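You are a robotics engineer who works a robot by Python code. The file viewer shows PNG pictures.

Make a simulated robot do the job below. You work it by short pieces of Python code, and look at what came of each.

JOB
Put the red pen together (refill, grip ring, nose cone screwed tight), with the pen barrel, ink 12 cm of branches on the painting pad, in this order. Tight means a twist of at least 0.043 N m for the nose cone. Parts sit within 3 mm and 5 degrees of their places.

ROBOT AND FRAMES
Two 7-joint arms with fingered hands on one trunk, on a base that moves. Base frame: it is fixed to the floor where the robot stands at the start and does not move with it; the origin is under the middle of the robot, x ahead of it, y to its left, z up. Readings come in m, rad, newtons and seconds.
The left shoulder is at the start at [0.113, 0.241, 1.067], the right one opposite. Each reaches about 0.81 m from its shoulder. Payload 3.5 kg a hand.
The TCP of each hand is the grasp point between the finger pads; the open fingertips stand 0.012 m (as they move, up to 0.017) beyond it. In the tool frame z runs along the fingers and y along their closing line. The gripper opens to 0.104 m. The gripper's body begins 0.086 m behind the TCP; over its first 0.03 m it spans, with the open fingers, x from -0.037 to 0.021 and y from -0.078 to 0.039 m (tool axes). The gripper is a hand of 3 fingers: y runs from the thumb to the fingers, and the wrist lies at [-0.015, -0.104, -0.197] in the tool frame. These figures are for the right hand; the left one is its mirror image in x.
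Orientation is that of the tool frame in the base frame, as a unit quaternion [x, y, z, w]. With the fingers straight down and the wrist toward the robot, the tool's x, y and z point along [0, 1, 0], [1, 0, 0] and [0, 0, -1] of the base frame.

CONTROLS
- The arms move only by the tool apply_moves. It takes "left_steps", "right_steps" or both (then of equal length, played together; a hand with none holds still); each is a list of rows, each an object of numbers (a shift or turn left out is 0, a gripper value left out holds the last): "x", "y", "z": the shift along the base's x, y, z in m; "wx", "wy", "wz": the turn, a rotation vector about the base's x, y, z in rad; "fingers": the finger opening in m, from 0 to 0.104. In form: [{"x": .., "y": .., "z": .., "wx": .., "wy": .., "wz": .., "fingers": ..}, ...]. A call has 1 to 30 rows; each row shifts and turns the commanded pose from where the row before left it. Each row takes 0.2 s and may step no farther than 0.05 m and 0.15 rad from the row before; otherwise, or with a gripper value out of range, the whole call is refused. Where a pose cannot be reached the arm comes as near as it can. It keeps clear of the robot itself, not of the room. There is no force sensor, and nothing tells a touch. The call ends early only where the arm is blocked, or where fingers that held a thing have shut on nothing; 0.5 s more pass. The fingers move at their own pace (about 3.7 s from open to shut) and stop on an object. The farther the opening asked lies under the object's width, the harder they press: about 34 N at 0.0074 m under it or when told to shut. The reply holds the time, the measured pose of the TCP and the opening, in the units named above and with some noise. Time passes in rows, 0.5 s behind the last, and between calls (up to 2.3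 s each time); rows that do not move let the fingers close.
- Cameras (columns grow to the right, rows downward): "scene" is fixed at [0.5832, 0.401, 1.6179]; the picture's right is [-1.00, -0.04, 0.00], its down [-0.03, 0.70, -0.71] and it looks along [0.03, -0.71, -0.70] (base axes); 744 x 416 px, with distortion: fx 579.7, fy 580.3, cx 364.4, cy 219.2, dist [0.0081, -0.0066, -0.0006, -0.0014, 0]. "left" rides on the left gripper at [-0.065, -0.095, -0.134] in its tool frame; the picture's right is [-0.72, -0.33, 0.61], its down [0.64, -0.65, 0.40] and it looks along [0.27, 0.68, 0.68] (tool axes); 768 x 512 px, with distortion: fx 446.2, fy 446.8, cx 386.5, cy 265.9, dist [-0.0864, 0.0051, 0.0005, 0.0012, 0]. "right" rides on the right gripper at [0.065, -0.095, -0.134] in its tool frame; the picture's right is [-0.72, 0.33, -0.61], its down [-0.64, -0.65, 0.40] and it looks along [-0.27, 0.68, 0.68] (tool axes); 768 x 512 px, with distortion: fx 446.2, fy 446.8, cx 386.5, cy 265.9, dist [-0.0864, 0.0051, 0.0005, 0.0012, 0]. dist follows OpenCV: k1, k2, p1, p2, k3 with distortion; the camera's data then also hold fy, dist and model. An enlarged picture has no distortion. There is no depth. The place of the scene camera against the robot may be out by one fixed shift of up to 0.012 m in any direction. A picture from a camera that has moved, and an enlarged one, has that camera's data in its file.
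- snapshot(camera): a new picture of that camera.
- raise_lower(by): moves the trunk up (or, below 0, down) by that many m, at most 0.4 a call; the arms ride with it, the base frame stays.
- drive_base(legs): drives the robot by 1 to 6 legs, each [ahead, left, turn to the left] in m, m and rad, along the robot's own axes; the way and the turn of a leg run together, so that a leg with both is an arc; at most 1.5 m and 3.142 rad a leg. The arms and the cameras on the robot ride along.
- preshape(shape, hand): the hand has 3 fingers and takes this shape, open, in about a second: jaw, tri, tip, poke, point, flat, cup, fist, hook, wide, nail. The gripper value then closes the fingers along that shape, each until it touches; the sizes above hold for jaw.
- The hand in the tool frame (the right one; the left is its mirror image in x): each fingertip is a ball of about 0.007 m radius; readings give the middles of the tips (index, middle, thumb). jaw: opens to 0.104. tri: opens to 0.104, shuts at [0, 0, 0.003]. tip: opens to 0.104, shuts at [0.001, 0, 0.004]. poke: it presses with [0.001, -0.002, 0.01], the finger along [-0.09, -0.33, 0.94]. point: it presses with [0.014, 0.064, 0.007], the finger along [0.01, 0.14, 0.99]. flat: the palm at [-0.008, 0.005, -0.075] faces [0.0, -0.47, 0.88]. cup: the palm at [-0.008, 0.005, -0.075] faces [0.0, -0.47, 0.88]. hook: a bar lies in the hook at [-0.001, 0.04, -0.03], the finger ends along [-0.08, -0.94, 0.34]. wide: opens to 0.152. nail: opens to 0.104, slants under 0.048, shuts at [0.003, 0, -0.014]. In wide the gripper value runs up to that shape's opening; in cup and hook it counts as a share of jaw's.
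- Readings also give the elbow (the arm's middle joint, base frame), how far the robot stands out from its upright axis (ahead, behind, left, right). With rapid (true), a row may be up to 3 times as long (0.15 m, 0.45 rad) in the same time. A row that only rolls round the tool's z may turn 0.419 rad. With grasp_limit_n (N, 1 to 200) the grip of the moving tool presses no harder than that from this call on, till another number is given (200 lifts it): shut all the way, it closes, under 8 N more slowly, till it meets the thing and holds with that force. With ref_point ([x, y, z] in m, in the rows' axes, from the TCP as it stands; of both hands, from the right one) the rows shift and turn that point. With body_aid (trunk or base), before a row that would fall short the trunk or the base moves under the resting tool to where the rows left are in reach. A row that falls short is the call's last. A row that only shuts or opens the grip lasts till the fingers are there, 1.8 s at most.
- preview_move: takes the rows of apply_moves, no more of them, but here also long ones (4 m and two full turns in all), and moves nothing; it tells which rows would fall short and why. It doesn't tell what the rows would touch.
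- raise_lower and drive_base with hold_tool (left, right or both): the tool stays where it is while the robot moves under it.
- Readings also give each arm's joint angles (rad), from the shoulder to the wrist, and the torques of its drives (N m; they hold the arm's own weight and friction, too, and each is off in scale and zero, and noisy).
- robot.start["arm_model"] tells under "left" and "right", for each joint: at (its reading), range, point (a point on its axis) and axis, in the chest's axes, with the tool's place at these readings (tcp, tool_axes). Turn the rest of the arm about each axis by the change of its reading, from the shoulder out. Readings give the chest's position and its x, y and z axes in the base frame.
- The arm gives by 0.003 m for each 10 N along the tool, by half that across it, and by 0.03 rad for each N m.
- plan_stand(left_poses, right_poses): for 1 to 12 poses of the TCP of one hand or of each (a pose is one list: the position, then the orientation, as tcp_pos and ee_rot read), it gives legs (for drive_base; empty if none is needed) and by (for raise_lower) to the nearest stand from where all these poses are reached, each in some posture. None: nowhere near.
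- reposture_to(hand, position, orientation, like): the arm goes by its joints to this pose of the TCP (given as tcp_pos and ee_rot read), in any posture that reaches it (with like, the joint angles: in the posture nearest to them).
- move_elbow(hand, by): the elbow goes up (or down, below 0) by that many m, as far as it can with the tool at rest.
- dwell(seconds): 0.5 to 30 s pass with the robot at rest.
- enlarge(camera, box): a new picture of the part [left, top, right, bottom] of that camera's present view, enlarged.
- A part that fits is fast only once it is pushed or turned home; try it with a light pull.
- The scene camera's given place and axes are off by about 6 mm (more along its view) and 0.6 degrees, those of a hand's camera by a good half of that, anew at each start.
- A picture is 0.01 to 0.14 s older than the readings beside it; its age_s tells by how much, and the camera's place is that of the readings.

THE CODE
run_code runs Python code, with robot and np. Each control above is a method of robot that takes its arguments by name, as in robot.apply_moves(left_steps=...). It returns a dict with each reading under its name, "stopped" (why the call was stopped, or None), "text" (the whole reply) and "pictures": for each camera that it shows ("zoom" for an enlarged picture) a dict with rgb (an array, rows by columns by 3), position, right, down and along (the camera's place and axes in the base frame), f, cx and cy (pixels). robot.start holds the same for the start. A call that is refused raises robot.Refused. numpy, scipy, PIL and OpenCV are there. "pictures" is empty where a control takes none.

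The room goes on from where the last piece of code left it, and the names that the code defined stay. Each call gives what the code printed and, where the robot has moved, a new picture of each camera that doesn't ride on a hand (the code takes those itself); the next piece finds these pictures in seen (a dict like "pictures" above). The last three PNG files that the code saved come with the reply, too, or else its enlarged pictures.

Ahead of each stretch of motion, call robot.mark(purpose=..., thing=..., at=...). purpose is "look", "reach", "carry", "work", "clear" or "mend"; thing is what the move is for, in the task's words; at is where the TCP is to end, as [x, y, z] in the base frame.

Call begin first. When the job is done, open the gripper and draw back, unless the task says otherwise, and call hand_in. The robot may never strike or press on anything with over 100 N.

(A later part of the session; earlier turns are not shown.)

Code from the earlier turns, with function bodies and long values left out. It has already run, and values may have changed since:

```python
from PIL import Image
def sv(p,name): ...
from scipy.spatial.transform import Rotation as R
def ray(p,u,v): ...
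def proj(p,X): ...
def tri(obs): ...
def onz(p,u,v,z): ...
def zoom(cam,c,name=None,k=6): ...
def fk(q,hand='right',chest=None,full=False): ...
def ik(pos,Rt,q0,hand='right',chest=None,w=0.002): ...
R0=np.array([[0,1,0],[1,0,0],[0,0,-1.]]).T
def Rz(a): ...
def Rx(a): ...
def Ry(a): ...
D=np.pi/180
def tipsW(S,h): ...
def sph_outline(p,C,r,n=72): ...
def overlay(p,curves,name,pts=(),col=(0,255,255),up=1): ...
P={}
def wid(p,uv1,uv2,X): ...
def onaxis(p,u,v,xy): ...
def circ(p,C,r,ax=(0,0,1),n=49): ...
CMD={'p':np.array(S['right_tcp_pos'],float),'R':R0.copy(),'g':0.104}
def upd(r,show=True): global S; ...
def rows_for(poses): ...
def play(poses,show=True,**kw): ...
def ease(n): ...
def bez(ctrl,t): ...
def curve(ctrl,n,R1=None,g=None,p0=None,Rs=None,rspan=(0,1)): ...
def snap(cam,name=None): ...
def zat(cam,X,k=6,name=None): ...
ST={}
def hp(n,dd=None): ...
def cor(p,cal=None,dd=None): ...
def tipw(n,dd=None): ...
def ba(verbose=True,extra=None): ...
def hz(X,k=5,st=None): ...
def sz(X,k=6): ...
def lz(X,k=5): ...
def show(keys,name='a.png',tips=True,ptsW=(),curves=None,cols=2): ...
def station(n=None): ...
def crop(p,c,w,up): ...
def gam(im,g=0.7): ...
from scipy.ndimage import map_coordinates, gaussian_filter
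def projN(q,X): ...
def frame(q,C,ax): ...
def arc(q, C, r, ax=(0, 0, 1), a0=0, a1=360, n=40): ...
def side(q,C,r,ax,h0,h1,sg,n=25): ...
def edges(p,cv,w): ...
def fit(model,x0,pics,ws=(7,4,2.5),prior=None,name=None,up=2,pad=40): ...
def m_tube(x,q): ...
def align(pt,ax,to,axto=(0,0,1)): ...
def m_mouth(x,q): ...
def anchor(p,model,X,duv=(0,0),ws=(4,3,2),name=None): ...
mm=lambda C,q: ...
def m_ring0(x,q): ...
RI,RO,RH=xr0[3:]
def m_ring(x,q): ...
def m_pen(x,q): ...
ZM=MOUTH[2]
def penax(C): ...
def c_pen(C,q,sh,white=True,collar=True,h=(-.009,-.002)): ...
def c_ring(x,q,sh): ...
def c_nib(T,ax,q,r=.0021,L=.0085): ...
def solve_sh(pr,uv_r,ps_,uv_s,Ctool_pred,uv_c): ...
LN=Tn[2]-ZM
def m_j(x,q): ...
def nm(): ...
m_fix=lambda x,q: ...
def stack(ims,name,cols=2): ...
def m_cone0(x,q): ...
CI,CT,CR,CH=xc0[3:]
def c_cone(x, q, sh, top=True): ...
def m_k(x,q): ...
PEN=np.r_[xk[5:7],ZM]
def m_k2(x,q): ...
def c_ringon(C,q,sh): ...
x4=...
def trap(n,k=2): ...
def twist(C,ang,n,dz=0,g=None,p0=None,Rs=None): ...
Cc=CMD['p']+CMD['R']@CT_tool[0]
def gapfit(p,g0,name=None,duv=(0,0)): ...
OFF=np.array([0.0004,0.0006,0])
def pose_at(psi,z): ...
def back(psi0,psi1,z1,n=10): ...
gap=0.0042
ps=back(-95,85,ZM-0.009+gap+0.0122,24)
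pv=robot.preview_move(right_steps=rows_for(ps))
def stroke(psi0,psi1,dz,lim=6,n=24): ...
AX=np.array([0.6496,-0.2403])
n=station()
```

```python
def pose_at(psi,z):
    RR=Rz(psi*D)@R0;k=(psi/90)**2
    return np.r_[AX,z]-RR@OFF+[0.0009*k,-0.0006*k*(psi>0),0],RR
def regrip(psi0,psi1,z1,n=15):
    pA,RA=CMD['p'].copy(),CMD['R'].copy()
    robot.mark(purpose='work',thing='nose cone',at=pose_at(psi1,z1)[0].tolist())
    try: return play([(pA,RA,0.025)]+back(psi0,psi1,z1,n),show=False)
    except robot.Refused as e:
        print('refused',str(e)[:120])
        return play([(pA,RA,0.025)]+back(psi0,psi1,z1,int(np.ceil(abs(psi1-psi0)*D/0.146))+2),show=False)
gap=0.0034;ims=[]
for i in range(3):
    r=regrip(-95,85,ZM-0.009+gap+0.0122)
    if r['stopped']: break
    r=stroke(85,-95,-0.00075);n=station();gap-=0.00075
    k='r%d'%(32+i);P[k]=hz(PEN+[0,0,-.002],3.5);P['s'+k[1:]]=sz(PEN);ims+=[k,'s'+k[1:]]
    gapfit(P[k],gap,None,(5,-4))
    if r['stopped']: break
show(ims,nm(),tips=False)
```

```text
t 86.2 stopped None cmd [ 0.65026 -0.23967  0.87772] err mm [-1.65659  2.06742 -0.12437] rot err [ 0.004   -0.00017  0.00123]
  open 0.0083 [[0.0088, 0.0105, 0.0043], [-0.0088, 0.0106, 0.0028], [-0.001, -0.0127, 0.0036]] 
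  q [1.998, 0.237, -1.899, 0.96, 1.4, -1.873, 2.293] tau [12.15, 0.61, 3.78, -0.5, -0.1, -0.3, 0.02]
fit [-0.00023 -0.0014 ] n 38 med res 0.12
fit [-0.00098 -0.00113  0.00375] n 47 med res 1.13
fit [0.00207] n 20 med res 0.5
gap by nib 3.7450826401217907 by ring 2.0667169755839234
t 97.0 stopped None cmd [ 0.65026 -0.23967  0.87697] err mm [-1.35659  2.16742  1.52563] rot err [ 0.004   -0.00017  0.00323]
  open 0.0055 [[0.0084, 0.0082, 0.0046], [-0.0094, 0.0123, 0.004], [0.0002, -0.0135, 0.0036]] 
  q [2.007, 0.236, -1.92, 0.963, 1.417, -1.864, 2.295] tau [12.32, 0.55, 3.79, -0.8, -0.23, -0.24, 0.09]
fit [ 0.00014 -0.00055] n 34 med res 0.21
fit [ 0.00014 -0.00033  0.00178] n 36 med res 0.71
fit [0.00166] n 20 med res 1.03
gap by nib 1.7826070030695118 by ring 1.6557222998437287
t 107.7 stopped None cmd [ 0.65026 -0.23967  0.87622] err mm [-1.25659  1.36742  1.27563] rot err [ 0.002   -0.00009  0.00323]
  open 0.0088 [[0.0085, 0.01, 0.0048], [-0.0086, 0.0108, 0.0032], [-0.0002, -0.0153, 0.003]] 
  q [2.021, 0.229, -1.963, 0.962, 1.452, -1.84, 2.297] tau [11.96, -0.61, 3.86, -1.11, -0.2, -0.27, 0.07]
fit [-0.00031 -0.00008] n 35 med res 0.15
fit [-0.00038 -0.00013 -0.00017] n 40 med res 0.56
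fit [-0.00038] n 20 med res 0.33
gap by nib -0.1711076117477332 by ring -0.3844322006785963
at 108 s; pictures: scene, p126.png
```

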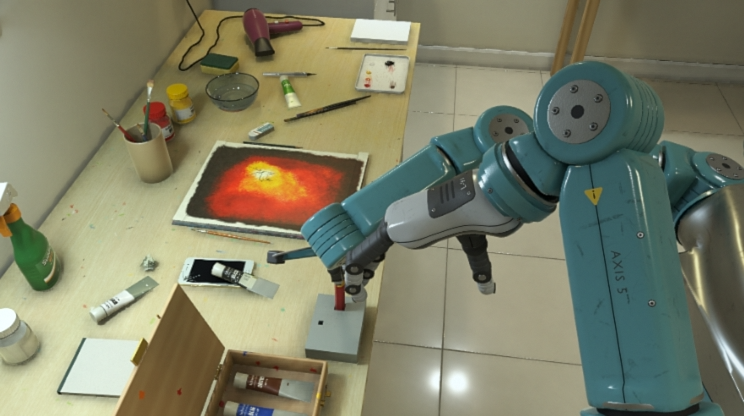

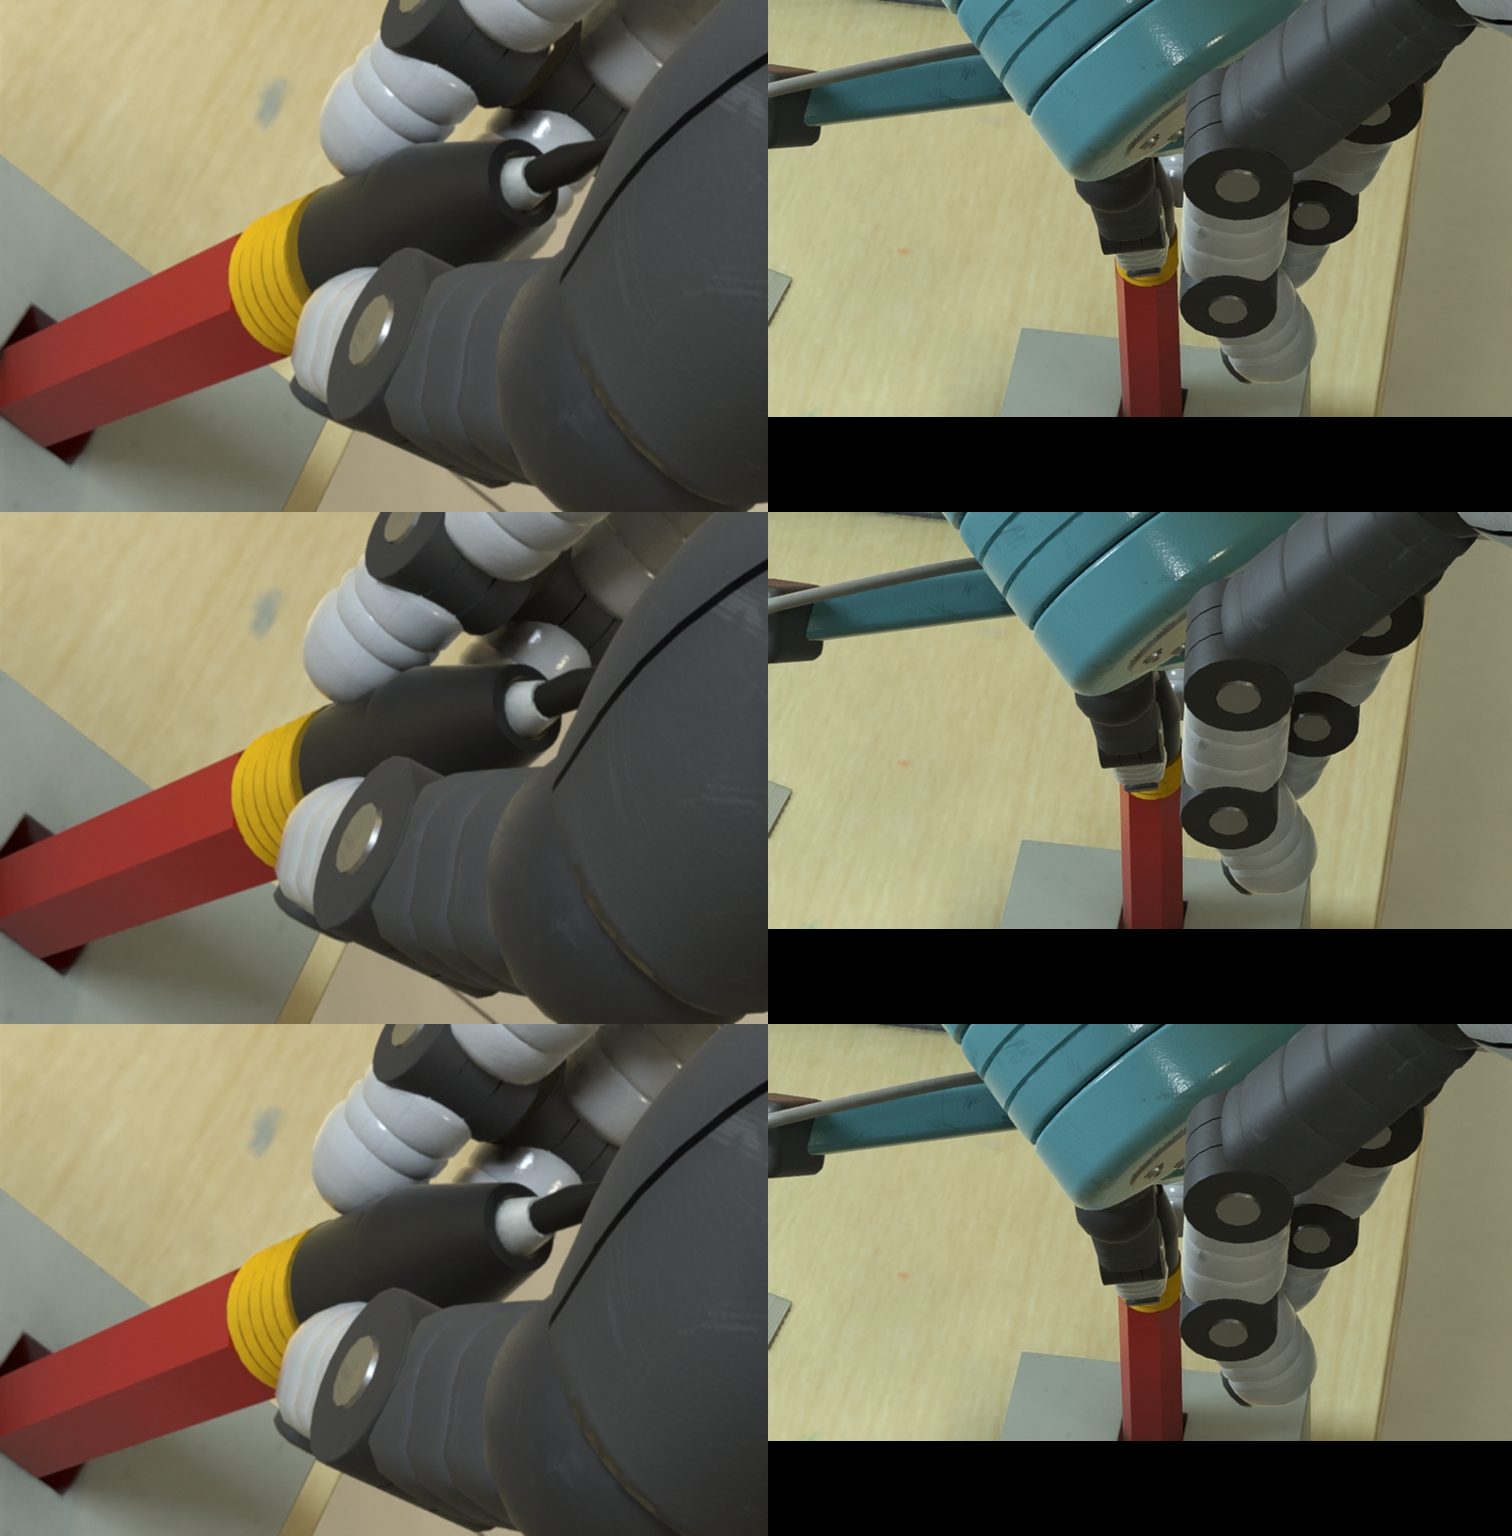

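```python
P['r34b']=hz(PEN+[0,0,-.009],6);P['r34c']=hz(PEN+[0,0,.021],6);P['r34d']=hz(np.r_[PEN[:2],0.79],6)
def cvs(p):
    q=cor(p);return []
stack([gam(P[k]['rgb']) for k in ('r34b','r34c','r34d')],nm())
stack([gam(crop(P[k],(410,230),(420,260),2),.6) for k in ('r31','r32','r33','r34')],nm())
```

```text
crop origin 200 100 up 2
crop origin 200 100 up 2
crop origin 200 100 up 2
crop origin 200 100 up 2
at 108 s; pictures: p127.png, p128.png
```

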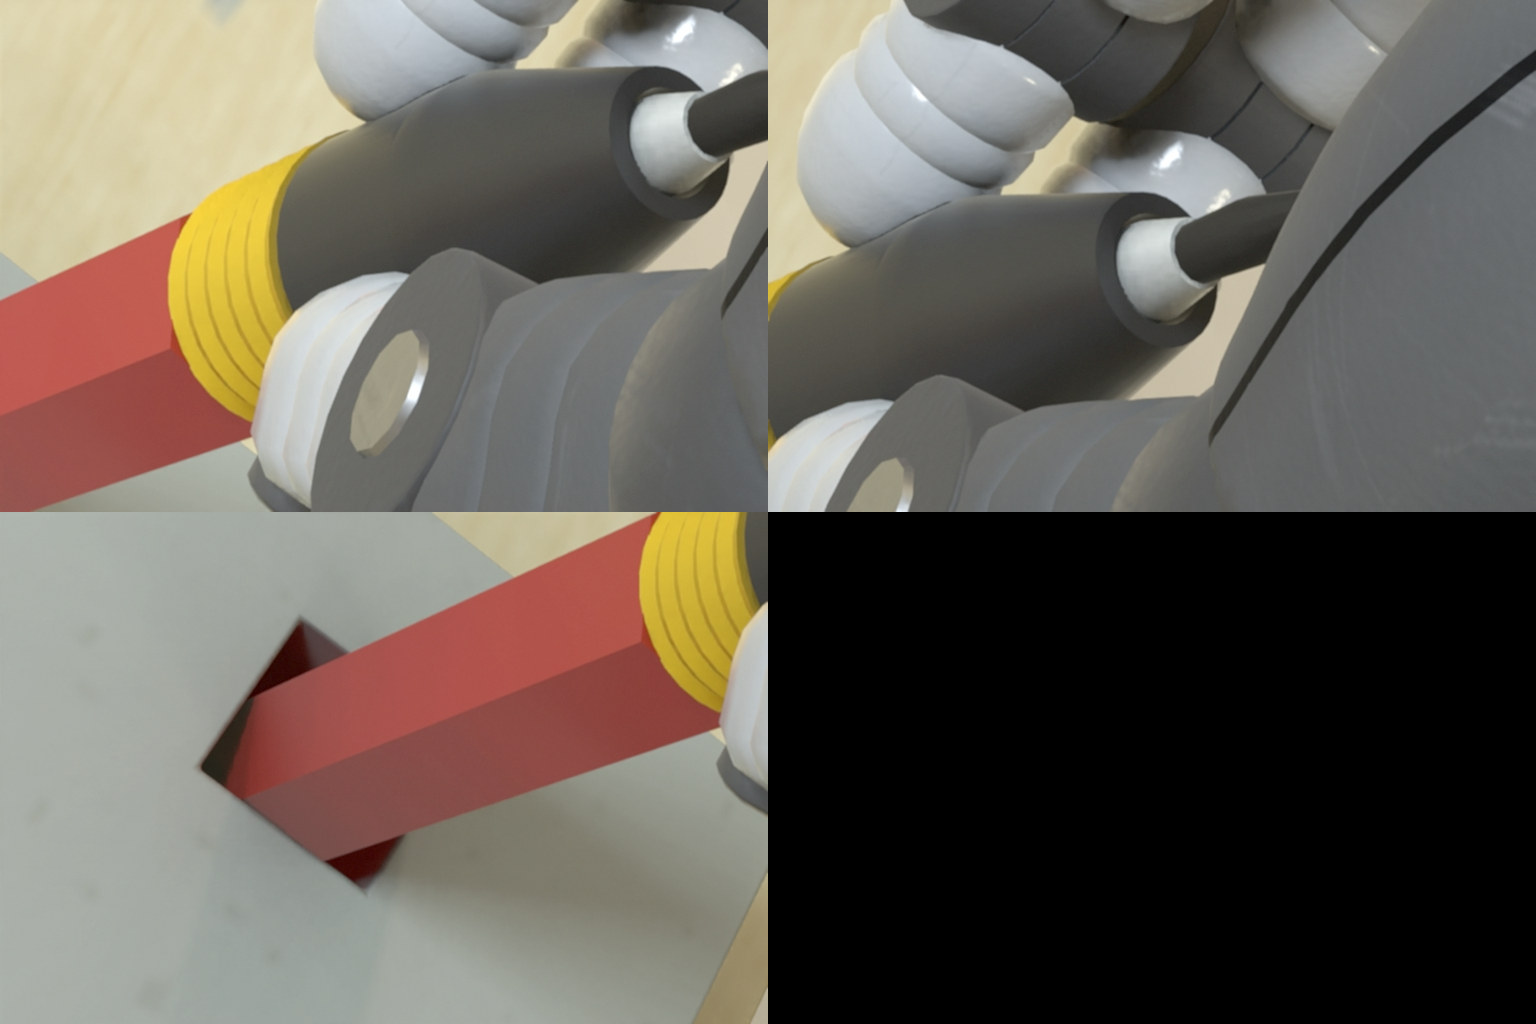

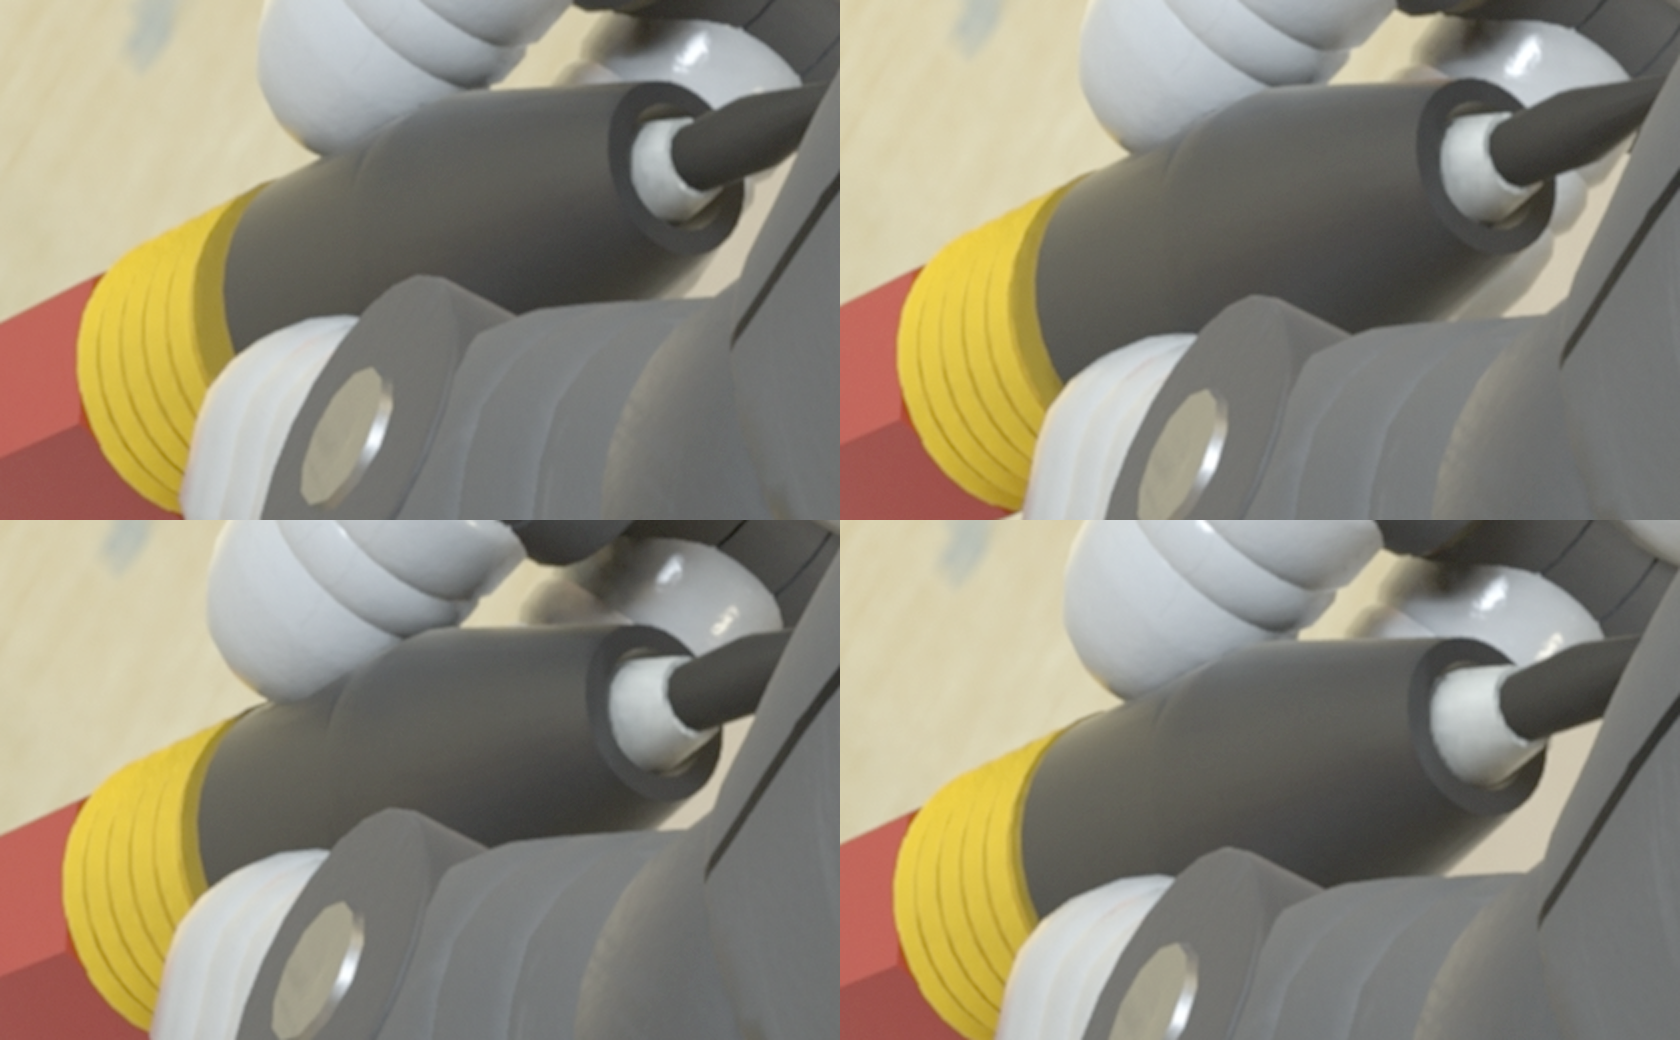

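```python
HR=0.00905
def c_hex(q,C,ax,yaw,h0,h1,n=20,inner=True):
    ax=np.array(ax,float)/np.linalg.norm(ax);ex=np.array([1.,0,0])-ax*ax[0];ex/=np.linalg.norm(ex);ey=np.cross(ax,ex)
    v=q['position']-C;az=np.arctan2(v@ey,v@ex);out=[]
    k0=int(np.round((az+6*D)/(60*D)-0.5))
    for k in (k0-1,k0,k0+1,k0+2):
        a=yaw+k*60*D
        out.append(projN(q,C+HR*(np.cos(a)*ex+np.sin(a)*ey)+np.linspace(h0,h1,n)[:,None]*ax))
    return out
def hexyaw(p,name=None,y0=-8):
    x=fit(lambda x,q:c_hex(q,np.array([x[0],PEN[1],0.82]),[x[1],0,1],x[2],-0.025,0.02,30),[0.6493,0,y0*D],[p],ws=(7,5,3),name=name,up=3,pad=10)
    return x[2]/D
print([round(hexyaw(P[k]),2) for k in ('s8','s26','s28','s29','s31','s32','s33','s34')])
gap=0.0008
r=regrip(-95,85,ZM-0.009+gap+0.0125)
r=stroke(85,10,-0.0003,lim=7,n=11);n=station()
P['r35']=hz(PEN+[0,0,-.002],3.5);P['s35']=sz(PEN)
print(hexyaw(P['s35'],nm()))
show(['r35','s35'],nm(),tips=False)
x5=fit(m_k2,np.r_[PEN+[0,0,-.0085],0,0,0,0,0.0005],[P['r35'],P['s35']],name=nm(),up=3,ws=(9,7,5,3,2.5),pad=45,prior=np.r_[1,1,1,.01,.01,.001,.001,.001])
```

```text
fit [ 0.65009  0.00199 -0.10206] n 120 med res 0.27
fit [ 0.64966  0.00038 -0.13882] n 120 med res 0.27
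fit [ 0.64991 -0.00161 -0.13669] n 120 med res 0.39
fit [ 0.64896 -0.0154  -0.16833] n 120 med res 0.26
fit [ 0.64896 -0.01901 -0.17902] n 120 med res 0.24
fit [ 0.64954 -0.00532 -0.15674] n 120 med res 0.23
fit [ 0.64865 -0.02078 -0.14879] n 120 med res 0.25
fit [ 0.64896 -0.0144  -0.14064] n 120 med res 0.27
[np.float64(-5.85), np.float64(-7.95), np.float64(-7.83), np.float64(-9.64), np.float64(-10.26), np.float64(-8.98), np.float64(-8.53), np.float64(-8.06)]
t 116.0 stopped None cmd [ 0.64909 -0.24081  0.87587] err mm [-1.58969  2.30552  0.52563] rot err [-0.00129 -0.00153  0.00525]
  open 0.0108 [[0.0088, 0.0104, 0.0041], [-0.0073, 0.0126, 0.0041], [0.0, -0.0135, 0.0023]] 
  q [2.171, 0.808, -2.033, 1.646, 1.328, -0.836, 0.801] tau [10.09, -2.61, 5.68, -0.65, -0.18, 0.34, 0.1]
fit [ 0.64963 -0.0056  -0.17792] n 120 med res 0.28
-10.193801417284607
fit [ 0.64839 -0.23951  0.86505  0.02098  0.00269 -0.0028   0.00241  0.00413] n 176 med res 0.4
at 116 s; pictures: scene, p129.png, p130.png, p131.png
```

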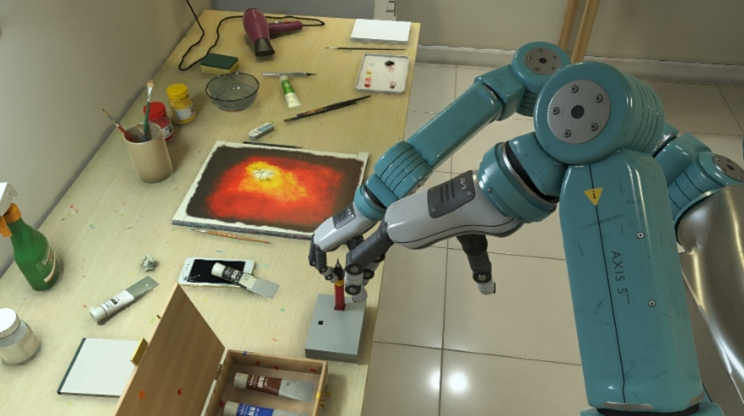

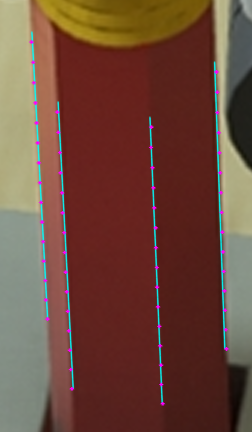

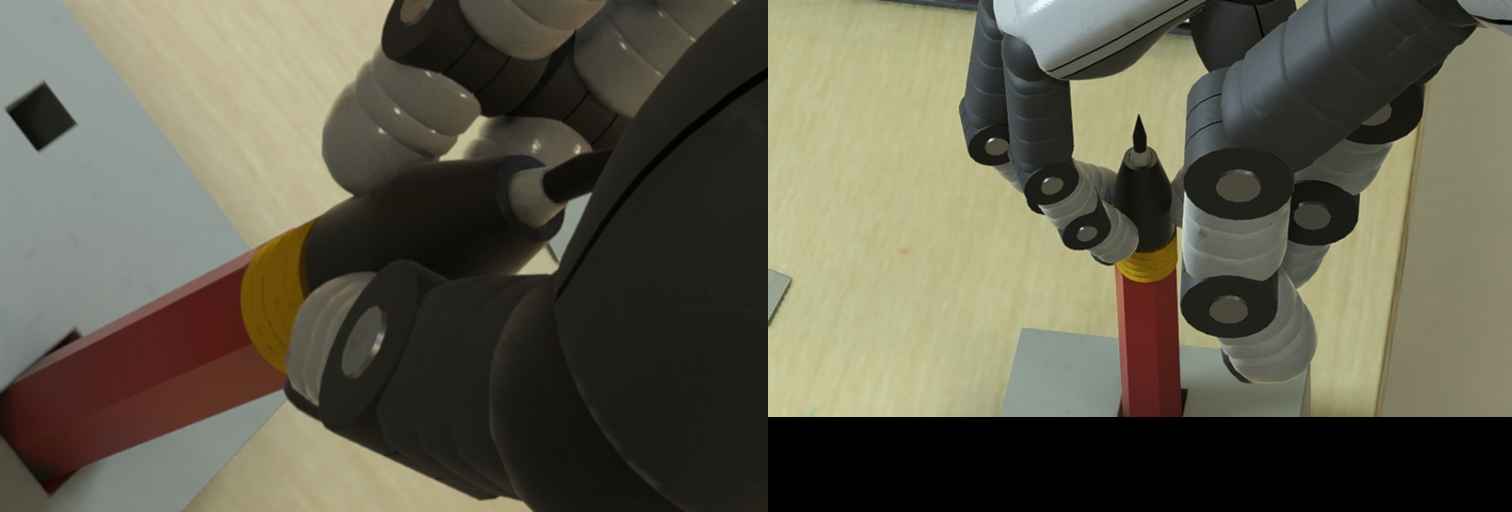

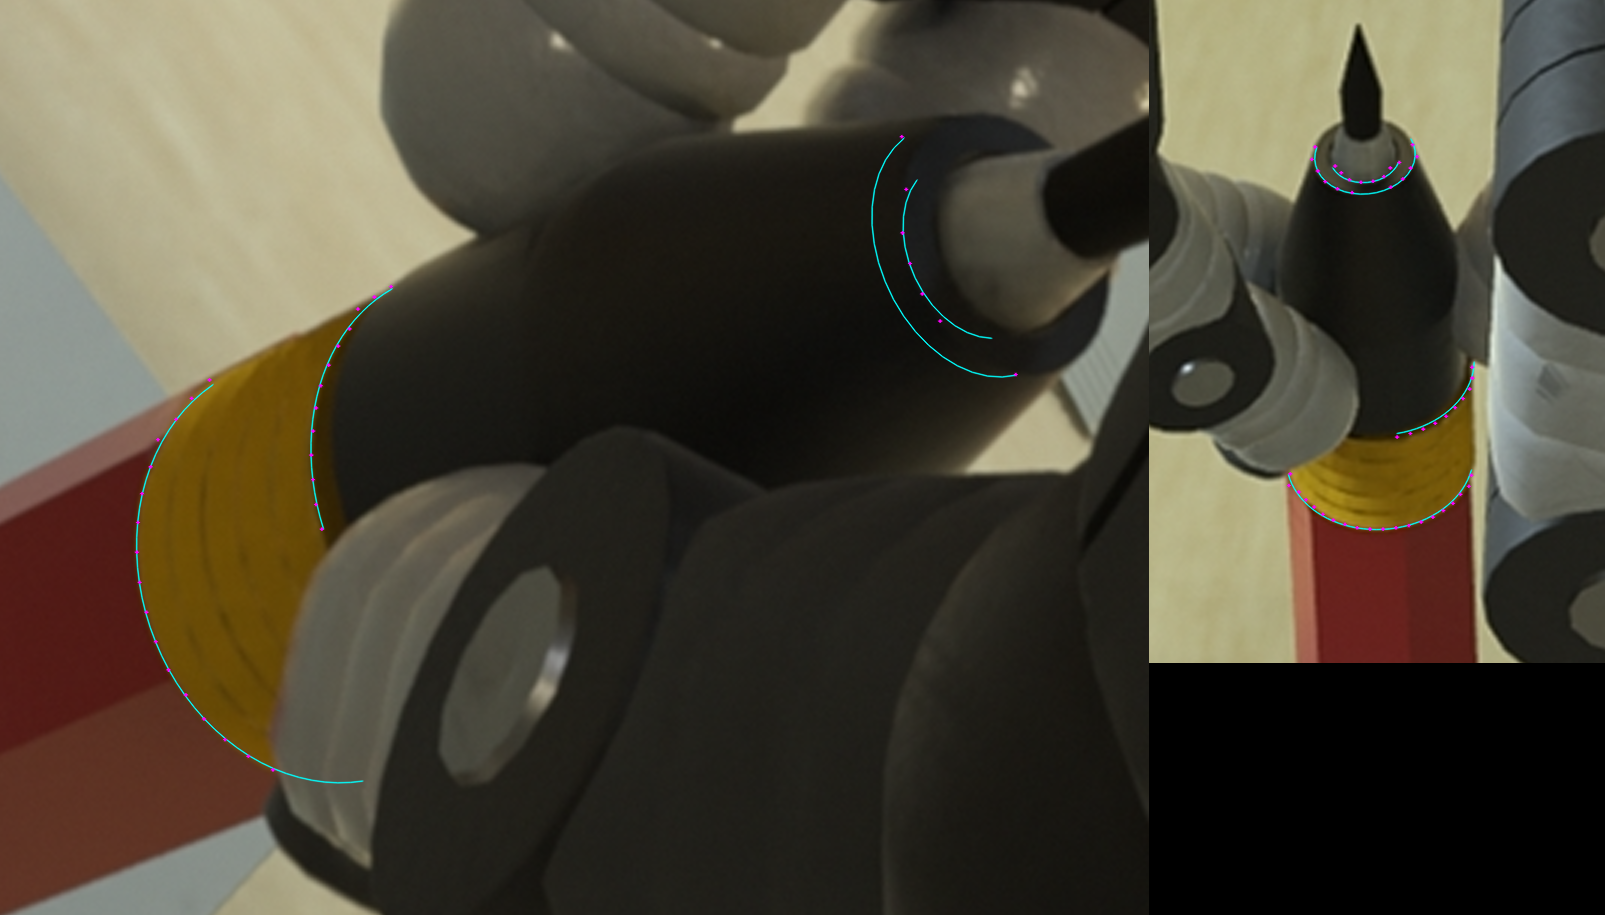

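```python
def turn(psi0,psi1,dz,lim=None,n=None):
    n=n or int(np.ceil(abs(psi1-psi0)*D/0.14))+2
    z0=CMD['p'][2];ps=[pose_at(psi0+(psi1-psi0)*t,z0+dz*t)+(0.0,) for t in trap(n)]
    robot.mark(purpose='work',thing='nose cone',at=ps[-1][0].tolist())
    return play(ps,**({'grasp_limit_n':lim} if lim else {}))
def sgap(p,g0,name=None):
    def m(x,q):
        T=np.array([x[0],PEN[1],ZM+LN+x[1]]);Ct=T-[0,0,LN+0.009-CH-x[2]]
        return c_nib(T,np.array([0,0,1.]),q,r=.0019)+[arc(q,T-[0,0,LN-.0265],.0019,a0=-60,a1=60,n=15),arc(q,Ct,CI,a0=-60,a1=60,n=15),arc(q,Ct,CT,a0=-150,a1=-95,n=10),arc(q,Ct,CT,a0=95,a1=150,n=10)]
    x=fit(m,[0.649,0,g0],[p],ws=(6,4,2.5),name=name,up=6,pad=10);return x[2]*1e3
print(sgap(P['s35'],.001,nm()))
r=turn(10,-95,-0.0004);n=station();P['s36']=sz(PEN);y=hexyaw(P['s36']);print('yaw',y)
if y>-11.5:
    r=regrip(-95,85,ZM-0.009+0.0005+0.0125)
    r=stroke(85,20,-0.0002,lim=7,n=10);n=station()
    P['r37']=hz(PEN+[0,0,-.002],3.5);P['s37']=sz(PEN)
    print('yaw',hexyaw(P['s37'],None,-10),'gap',sgap(P['s37'],.0004,nm()))
    show(['r37','s37'],nm(),tips=False)
```

```text
fit [ 0.64912 -0.00011  0.00143] n 70 med res 0.24
1.4301058003313218
t 119.4 stopped None cmd [ 0.65026 -0.23967  0.87547] err mm [-1.05659  1.16742 -0.07437] rot err [ 0.00182 -0.00408  0.00323]
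  open 0.0108 [[0.0088, 0.0104, 0.0041], [-0.0073, 0.0126, 0.0041], [0.0, -0.0135, 0.0023]] 
  q [2.044, 0.222, -2.011, 0.969, 1.494, -1.815, 2.302] tau [11.94, -0.53, 3.87, -1.51, -0.23, -0.36, 0.09]
fit [ 0.64898 -0.01421 -0.1582 ] n 120 med res 0.26
yaw -9.064182797302491
t 127.2 stopped None cmd [ 0.64922 -0.24091  0.87567] err mm [-0.71744  1.01072  1.82563] rot err [ 0.00049 -0.00279  0.00356]
  open 0.0092 [[0.0091, 0.0099, 0.0046], [-0.0079, 0.012, 0.0039], [-0.0004, -0.013, 0.0027]] 
  q [2.176, 0.822, -2.047, 1.602, 1.497, -0.752, 0.499] tau [10.13, -3.0, 5.63, -0.68, -0.03, 0.49, 0.13]
fit [ 0.64947 -0.00694 -0.18049] n 120 med res 0.26
fit [ 0.64891 -0.00105  0.00076] n 70 med res 0.14
yaw -10.341122316407183 gap 0.7614664140427075
at 127 s; pictures: scene, p132.png, p133.png, p134.png
```

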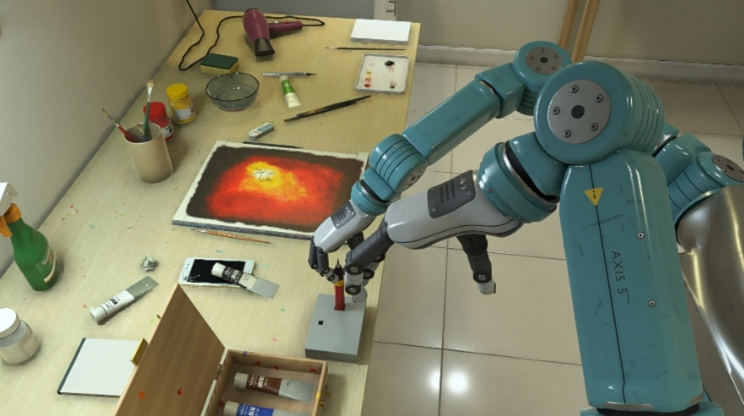

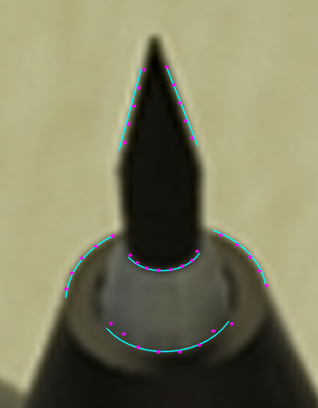

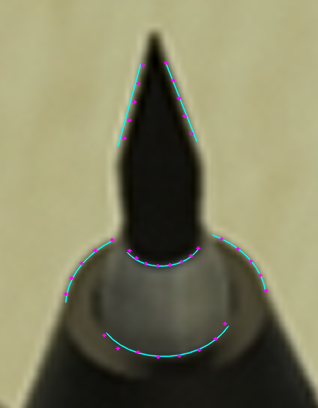

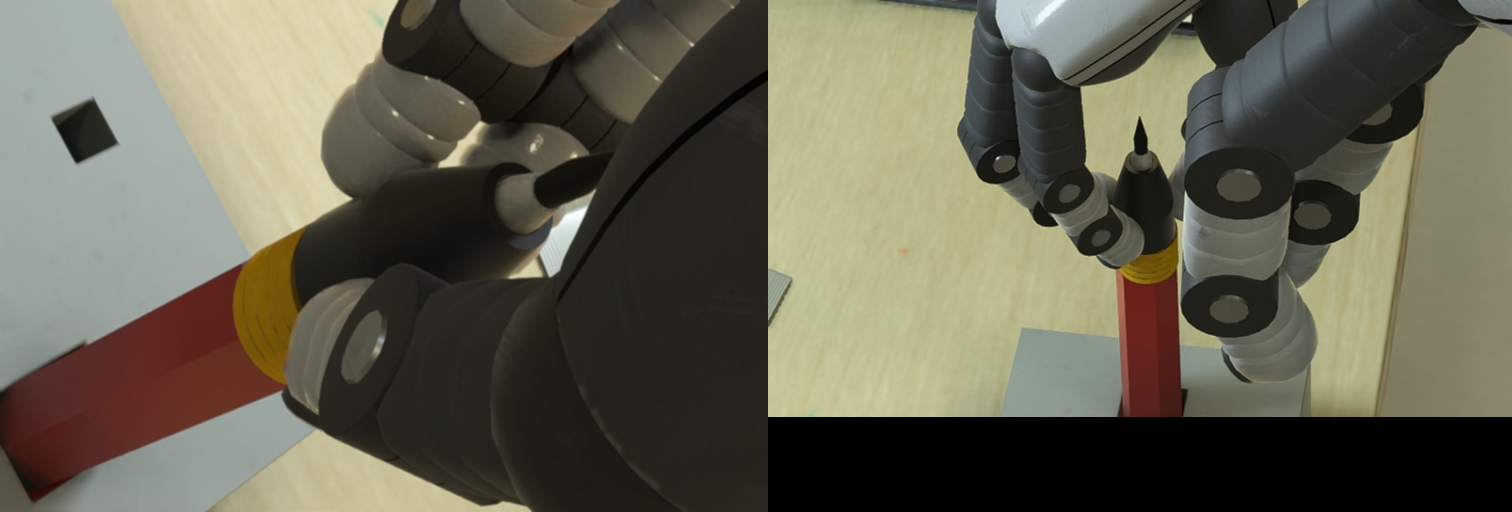

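```python
r=turn(20,-20,-0.0001);n=station()
P['r38']=hz(PEN+[0,0,-.002],3.5);P['s38']=sz(PEN)
print('yaw',hexyaw(P['s38'],None,-11),'gap',sgap(P['s38'],.0005,nm()))
show(['r38','s38'],nm(),tips=False)
```

```text
t 128.9 stopped None cmd [ 0.64894 -0.24047  0.87557] err mm [0.05618 0.67066 2.72563] rot err [-0.00049 -0.00279  0.01086]
  open 0.01 [[0.0087, 0.0088, 0.0031], [-0.0089, 0.0132, 0.0048], [-0.0004, -0.013, 0.0027]] 
  q [2.217, 0.665, -2.107, 1.669, 1.173, -1.115, 1.482] tau [9.88, -1.69, 5.56, -1.54, -0.26, -0.04, 0.1]
fit [ 0.64896 -0.01374 -0.22316] n 120 med res 0.27
fit [0.64769 0.00059 0.00048] n 70 med res 0.29
yaw -12.786349101012568 gap 0.4826524412166428
at 129 s; pictures: scene, p135.png, p136.png
```

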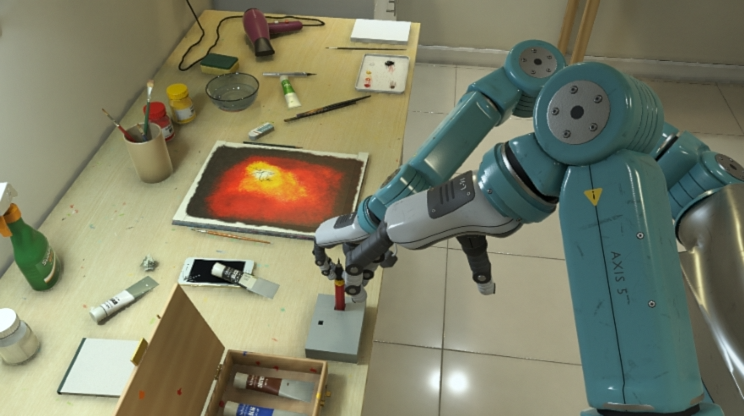

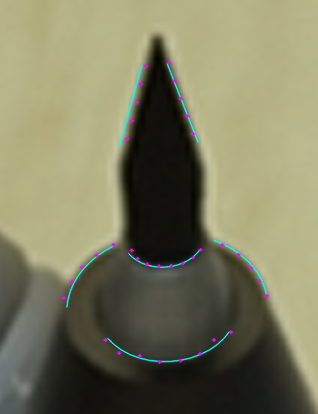

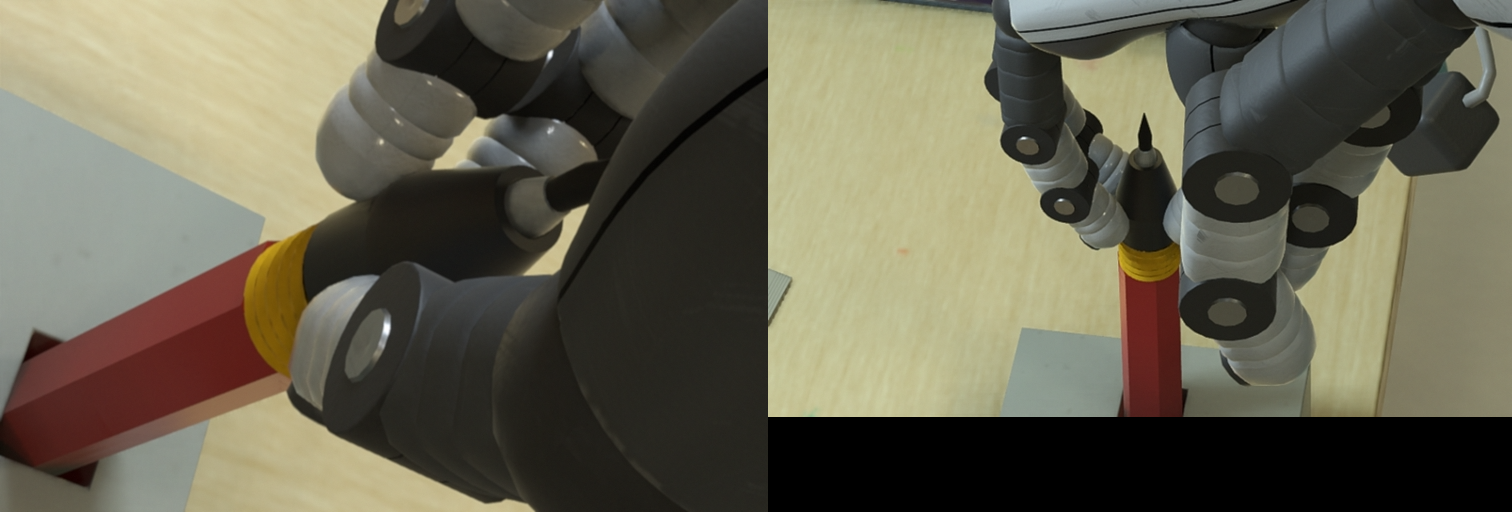

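```python
r=turn(-20,-40,0.0,lim=8);n=station()
P['r39']=hz(PEN+[0,0,-.002],3.5);P['s39']=sz(PEN)
print('yaw',hexyaw(P['s39'],None,-14))
show(['r39','s39'],nm(),tips=False)
```

```text
t 130.2 stopped None cmd [ 0.64906 -0.24022  0.87557] err mm [-0.56104  0.92075  2.62563] rot err [ 0.00266 -0.00097  0.00542]
  open 0.0091 [[0.0087, 0.0088, 0.0031], [-0.0093, 0.0126, 0.0035], [-0.0014, -0.0126, 0.0032]] 
  q [2.215, 0.546, -2.107, 1.585, 1.241, -1.328, 1.78] tau [10.16, -1.01, 5.06, -1.64, -0.23, -0.3, 0.15]
fit [ 0.64843 -0.02331 -0.25565] n 120 med res 0.22
yaw -14.647401248674138
at 130 s; pictures: scene, p137.png
```

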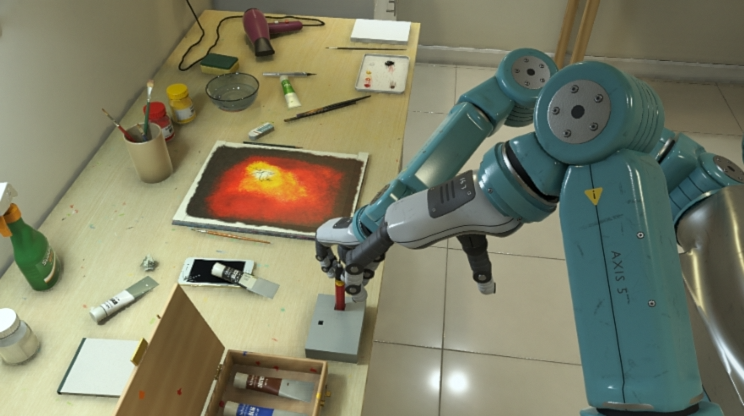

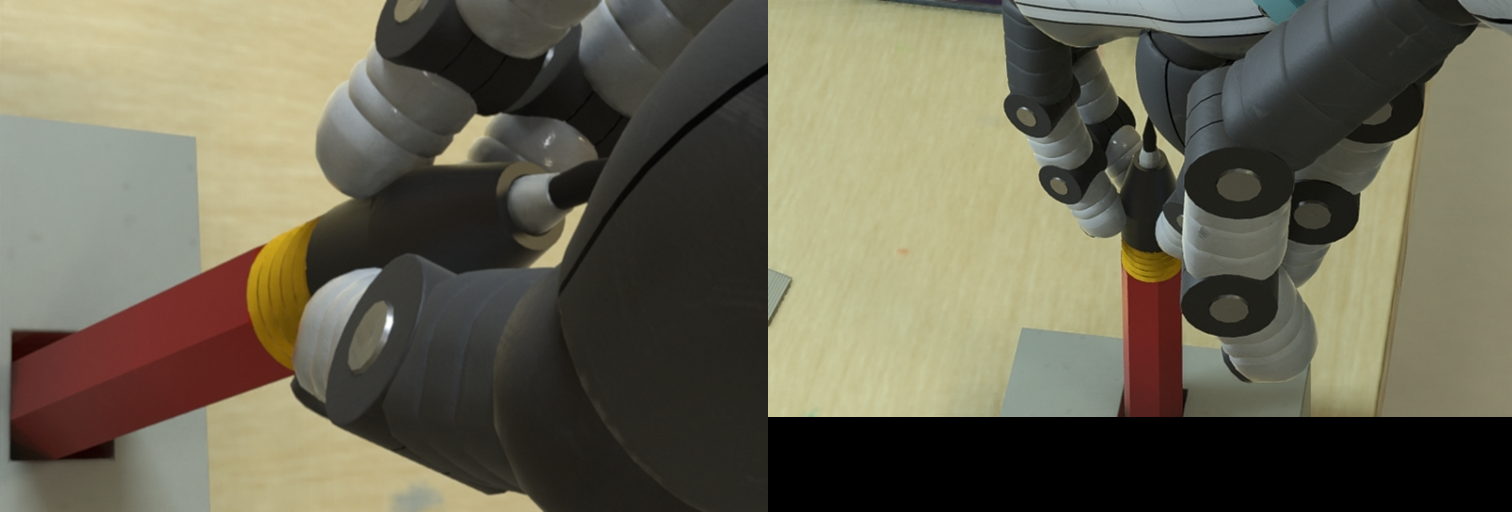

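```python
P['r39b']=hz(PEN+[0,0,.008],6)
import matplotlib;matplotlib.use('Agg')
def facet(p,C0,r,a0,a1):
    q=cor(p);d=C0-q['position'];d/=np.linalg.norm(d);e1=np.cross(q['down'],d);e1/=np.linalg.norm(e1);e2=np.cross(d,e1)
    n=int((a1-a0)*1.0)+1
    m=lambda x,q:[arc(q,C0+x[0]*e1+x[1]*e2,r,a0=a0,a1=a1,n=n)]
    x=fit(m,[0,0],[p],ws=(5,3,2.5));cv=m(x,q)[0];e,nn,ok=edges(p,cv,3)
    return np.linspace(a0,a1,n),((e-cv)*nn).sum(1),ok
Image.fromarray(gam(crop(P['r39b'],(400,250),(620,400),3),.55)).save(nm())
```

```text
Traceback (most recent call last):
  File "code60", line 3, in <module>
    import matplotlib;matplotlib.use('Agg')
    ^^^^^^^^^^^^^^^^^
ModuleNotFoundError: No module named 'matplotlib'
at 130 s; pictures: 203_zoom.png
```

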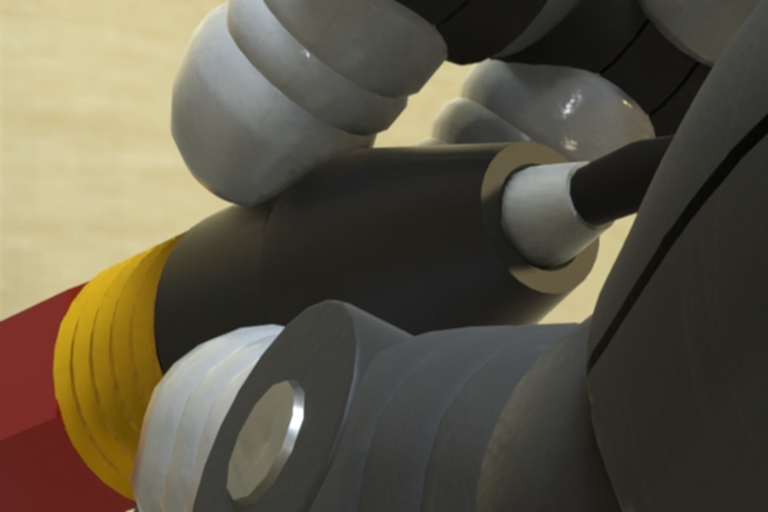

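```python
def facet(p,C0,r,a0,a1,uv=None):
    q=cor(p);d=C0-q['position'];dep=d@q['along'];d/=np.linalg.norm(d);e1=np.cross(q['down'],d);e1/=np.linalg.norm(e1);e2=np.cross(d,e1)
    n=int(a1-a0)+1
    m=lambda x,q:[arc(q,C0+x[0]*e1+x[1]*e2,r,a0=a0,a1=a1,n=n)]
    x0=np.zeros(2)
    if uv is not None:
        a=arc(q,C0,r,a0=-90,a1=90,n=181);x0=(np.array(uv)-a[a[:,0].argmin()])*dep/q['f']
    x=fit(m,x0,[p],ws=(5,3,2.5));cv=m(x,q)[0]
    t=np.gradient(cv,axis=0);t/=np.linalg.norm(t,axis=1)[:,None];nn=np.c_[-t[:,1],t[:,0]]
    s=np.arange(-4,4.01,.25);xy=cv[:,None]+s[None,:,None]*nn[:,None]
    pr=map_coordinates(p['sm'][...,0],[xy[...,1],xy[...,0]],order=3)
    g=np.gradient(pr,axis=1)**2
    off=(g*s).sum(1)/g.sum(1);A=np.linspace(a0,a1,n)
    off-=np.polyval(np.polyfit(A,off,3),A)
    out=[]
    for N in (12,16,18,20,24,28,32,36,40,48,64):
        c=(off*np.exp(-1j*N*A*D)).mean()*2;out.append((N,round(abs(c),3),round(-np.angle(c)/N/D,1)))
    return sorted(out,key=lambda o:-o[1])[:4],round(off.std(),3)
print(facet(P['r39b'],PEN-[0,0,.009],CR,-70,5,(155,312)))
print(facet(P['r39b'],PEN+[0,0,.021],CT,-150,-60,(481,200)))
print('ring',facet(P['r39b'],PEN-[0,0,.022],RO,-70,50,(53,365)))
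for k,uv in (('r37',(293,278)),('r38',(302,273)),('r39',(305,265))):
    print(k,facet(P[k],PEN-[0,0,.009],CR,-70,0,uv))
```

```text
fit [0.00173 0.00087] n 73 med res 0.66
([(24, np.float64(0.21), np.float64(4.2)), (12, np.float64(0.207), np.float64(-14.9)), (36, np.float64(0.191), np.float64(-0.3)), (40, np.float64(0.181), np.float64(1.4))], np.float64(0.623))
fit [0.00167 0.00139] n 91 med res 0.29
([(16, np.float64(0.533), np.float64(1.8)), (18, np.float64(0.365), np.float64(-8.6)), (20, np.float64(0.361), np.float64(0.4)), (12, np.float64(0.258), np.float64(5.5))], np.float64(0.693))
fit [0.00202 0.00087] n 121 med res 0.3
ring ([(32, np.float64(0.262), np.float64(-3.4)), (36, np.float64(0.176), np.float64(0.8)), (16, np.float64(0.168), np.float64(3.7)), (40, np.float64(0.163), np.float64(3.9))], np.float64(0.517))
fit [0.00007 0.00183] n 71 med res 0.12
r37 ([(32, np.float64(0.226), np.float64(-1.2)), (16, np.float64(0.168), np.float64(-2.6)), (20, np.float64(0.146), np.float64(1.8)), (24, np.float64(0.139), np.float64(6.9))], np.float64(0.312))
fit [0.00141 0.00164] n 71 med res 0.16
r38 ([(48, np.float64(0.299), np.float64(-0.1)), (32, np.float64(0.282), np.float64(1.1)), (36, np.float64(0.257), np.float64(0.6)), (20, np.float64(0.225), np.float64(2.7))], np.float64(0.602))
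fit [0.00172 0.00083] n 71 med res 0.32
r39 ([(32, np.float64(0.473), np.float64(1.7)), (20, np.float64(0.381), np.float64(3.8)), (12, np.float64(0.328), np.float64(-13.1)), (48, np.float64(0.317), np.float64(0.7))], np.float64(0.659))
at 130 s; pictures: none, as the robot has not moved
```

```python
AX=np.array([0.6500,-0.2404])
r=turn(-40,-60,0.0002,lim=12);n=station()
P['r40']=hz(PEN+[0,0,-.002],3.5);P['s40']=sz(PEN)
print('yaw',hexyaw(P['s40'],nm(),-16))
show(['r40','s40'],nm(),tips=False)
```

```text
t 131.5 stopped None cmd [ 0.64975 -0.24008  0.87577] err mm [-0.95359  1.88038  1.82563] rot err [ 0.00245 -0.00141  0.00855]
  open 0.0077 [[0.0083, 0.0069, 0.0029], [-0.0083, 0.0132, 0.0035], [0.0029, -0.0123, 0.0029]] 
  q [2.173, 0.426, -2.091, 1.422, 1.34, -1.51, 2.011] tau [11.18, 0.05, 4.22, -1.36, -0.3, -0.48, 0.08]
fit [ 0.64733 -0.04587 -0.23635] n 115 med res 0.18
yaw -13.54180178192806
at 132 s; pictures: scene, p138.png, p139.png
```

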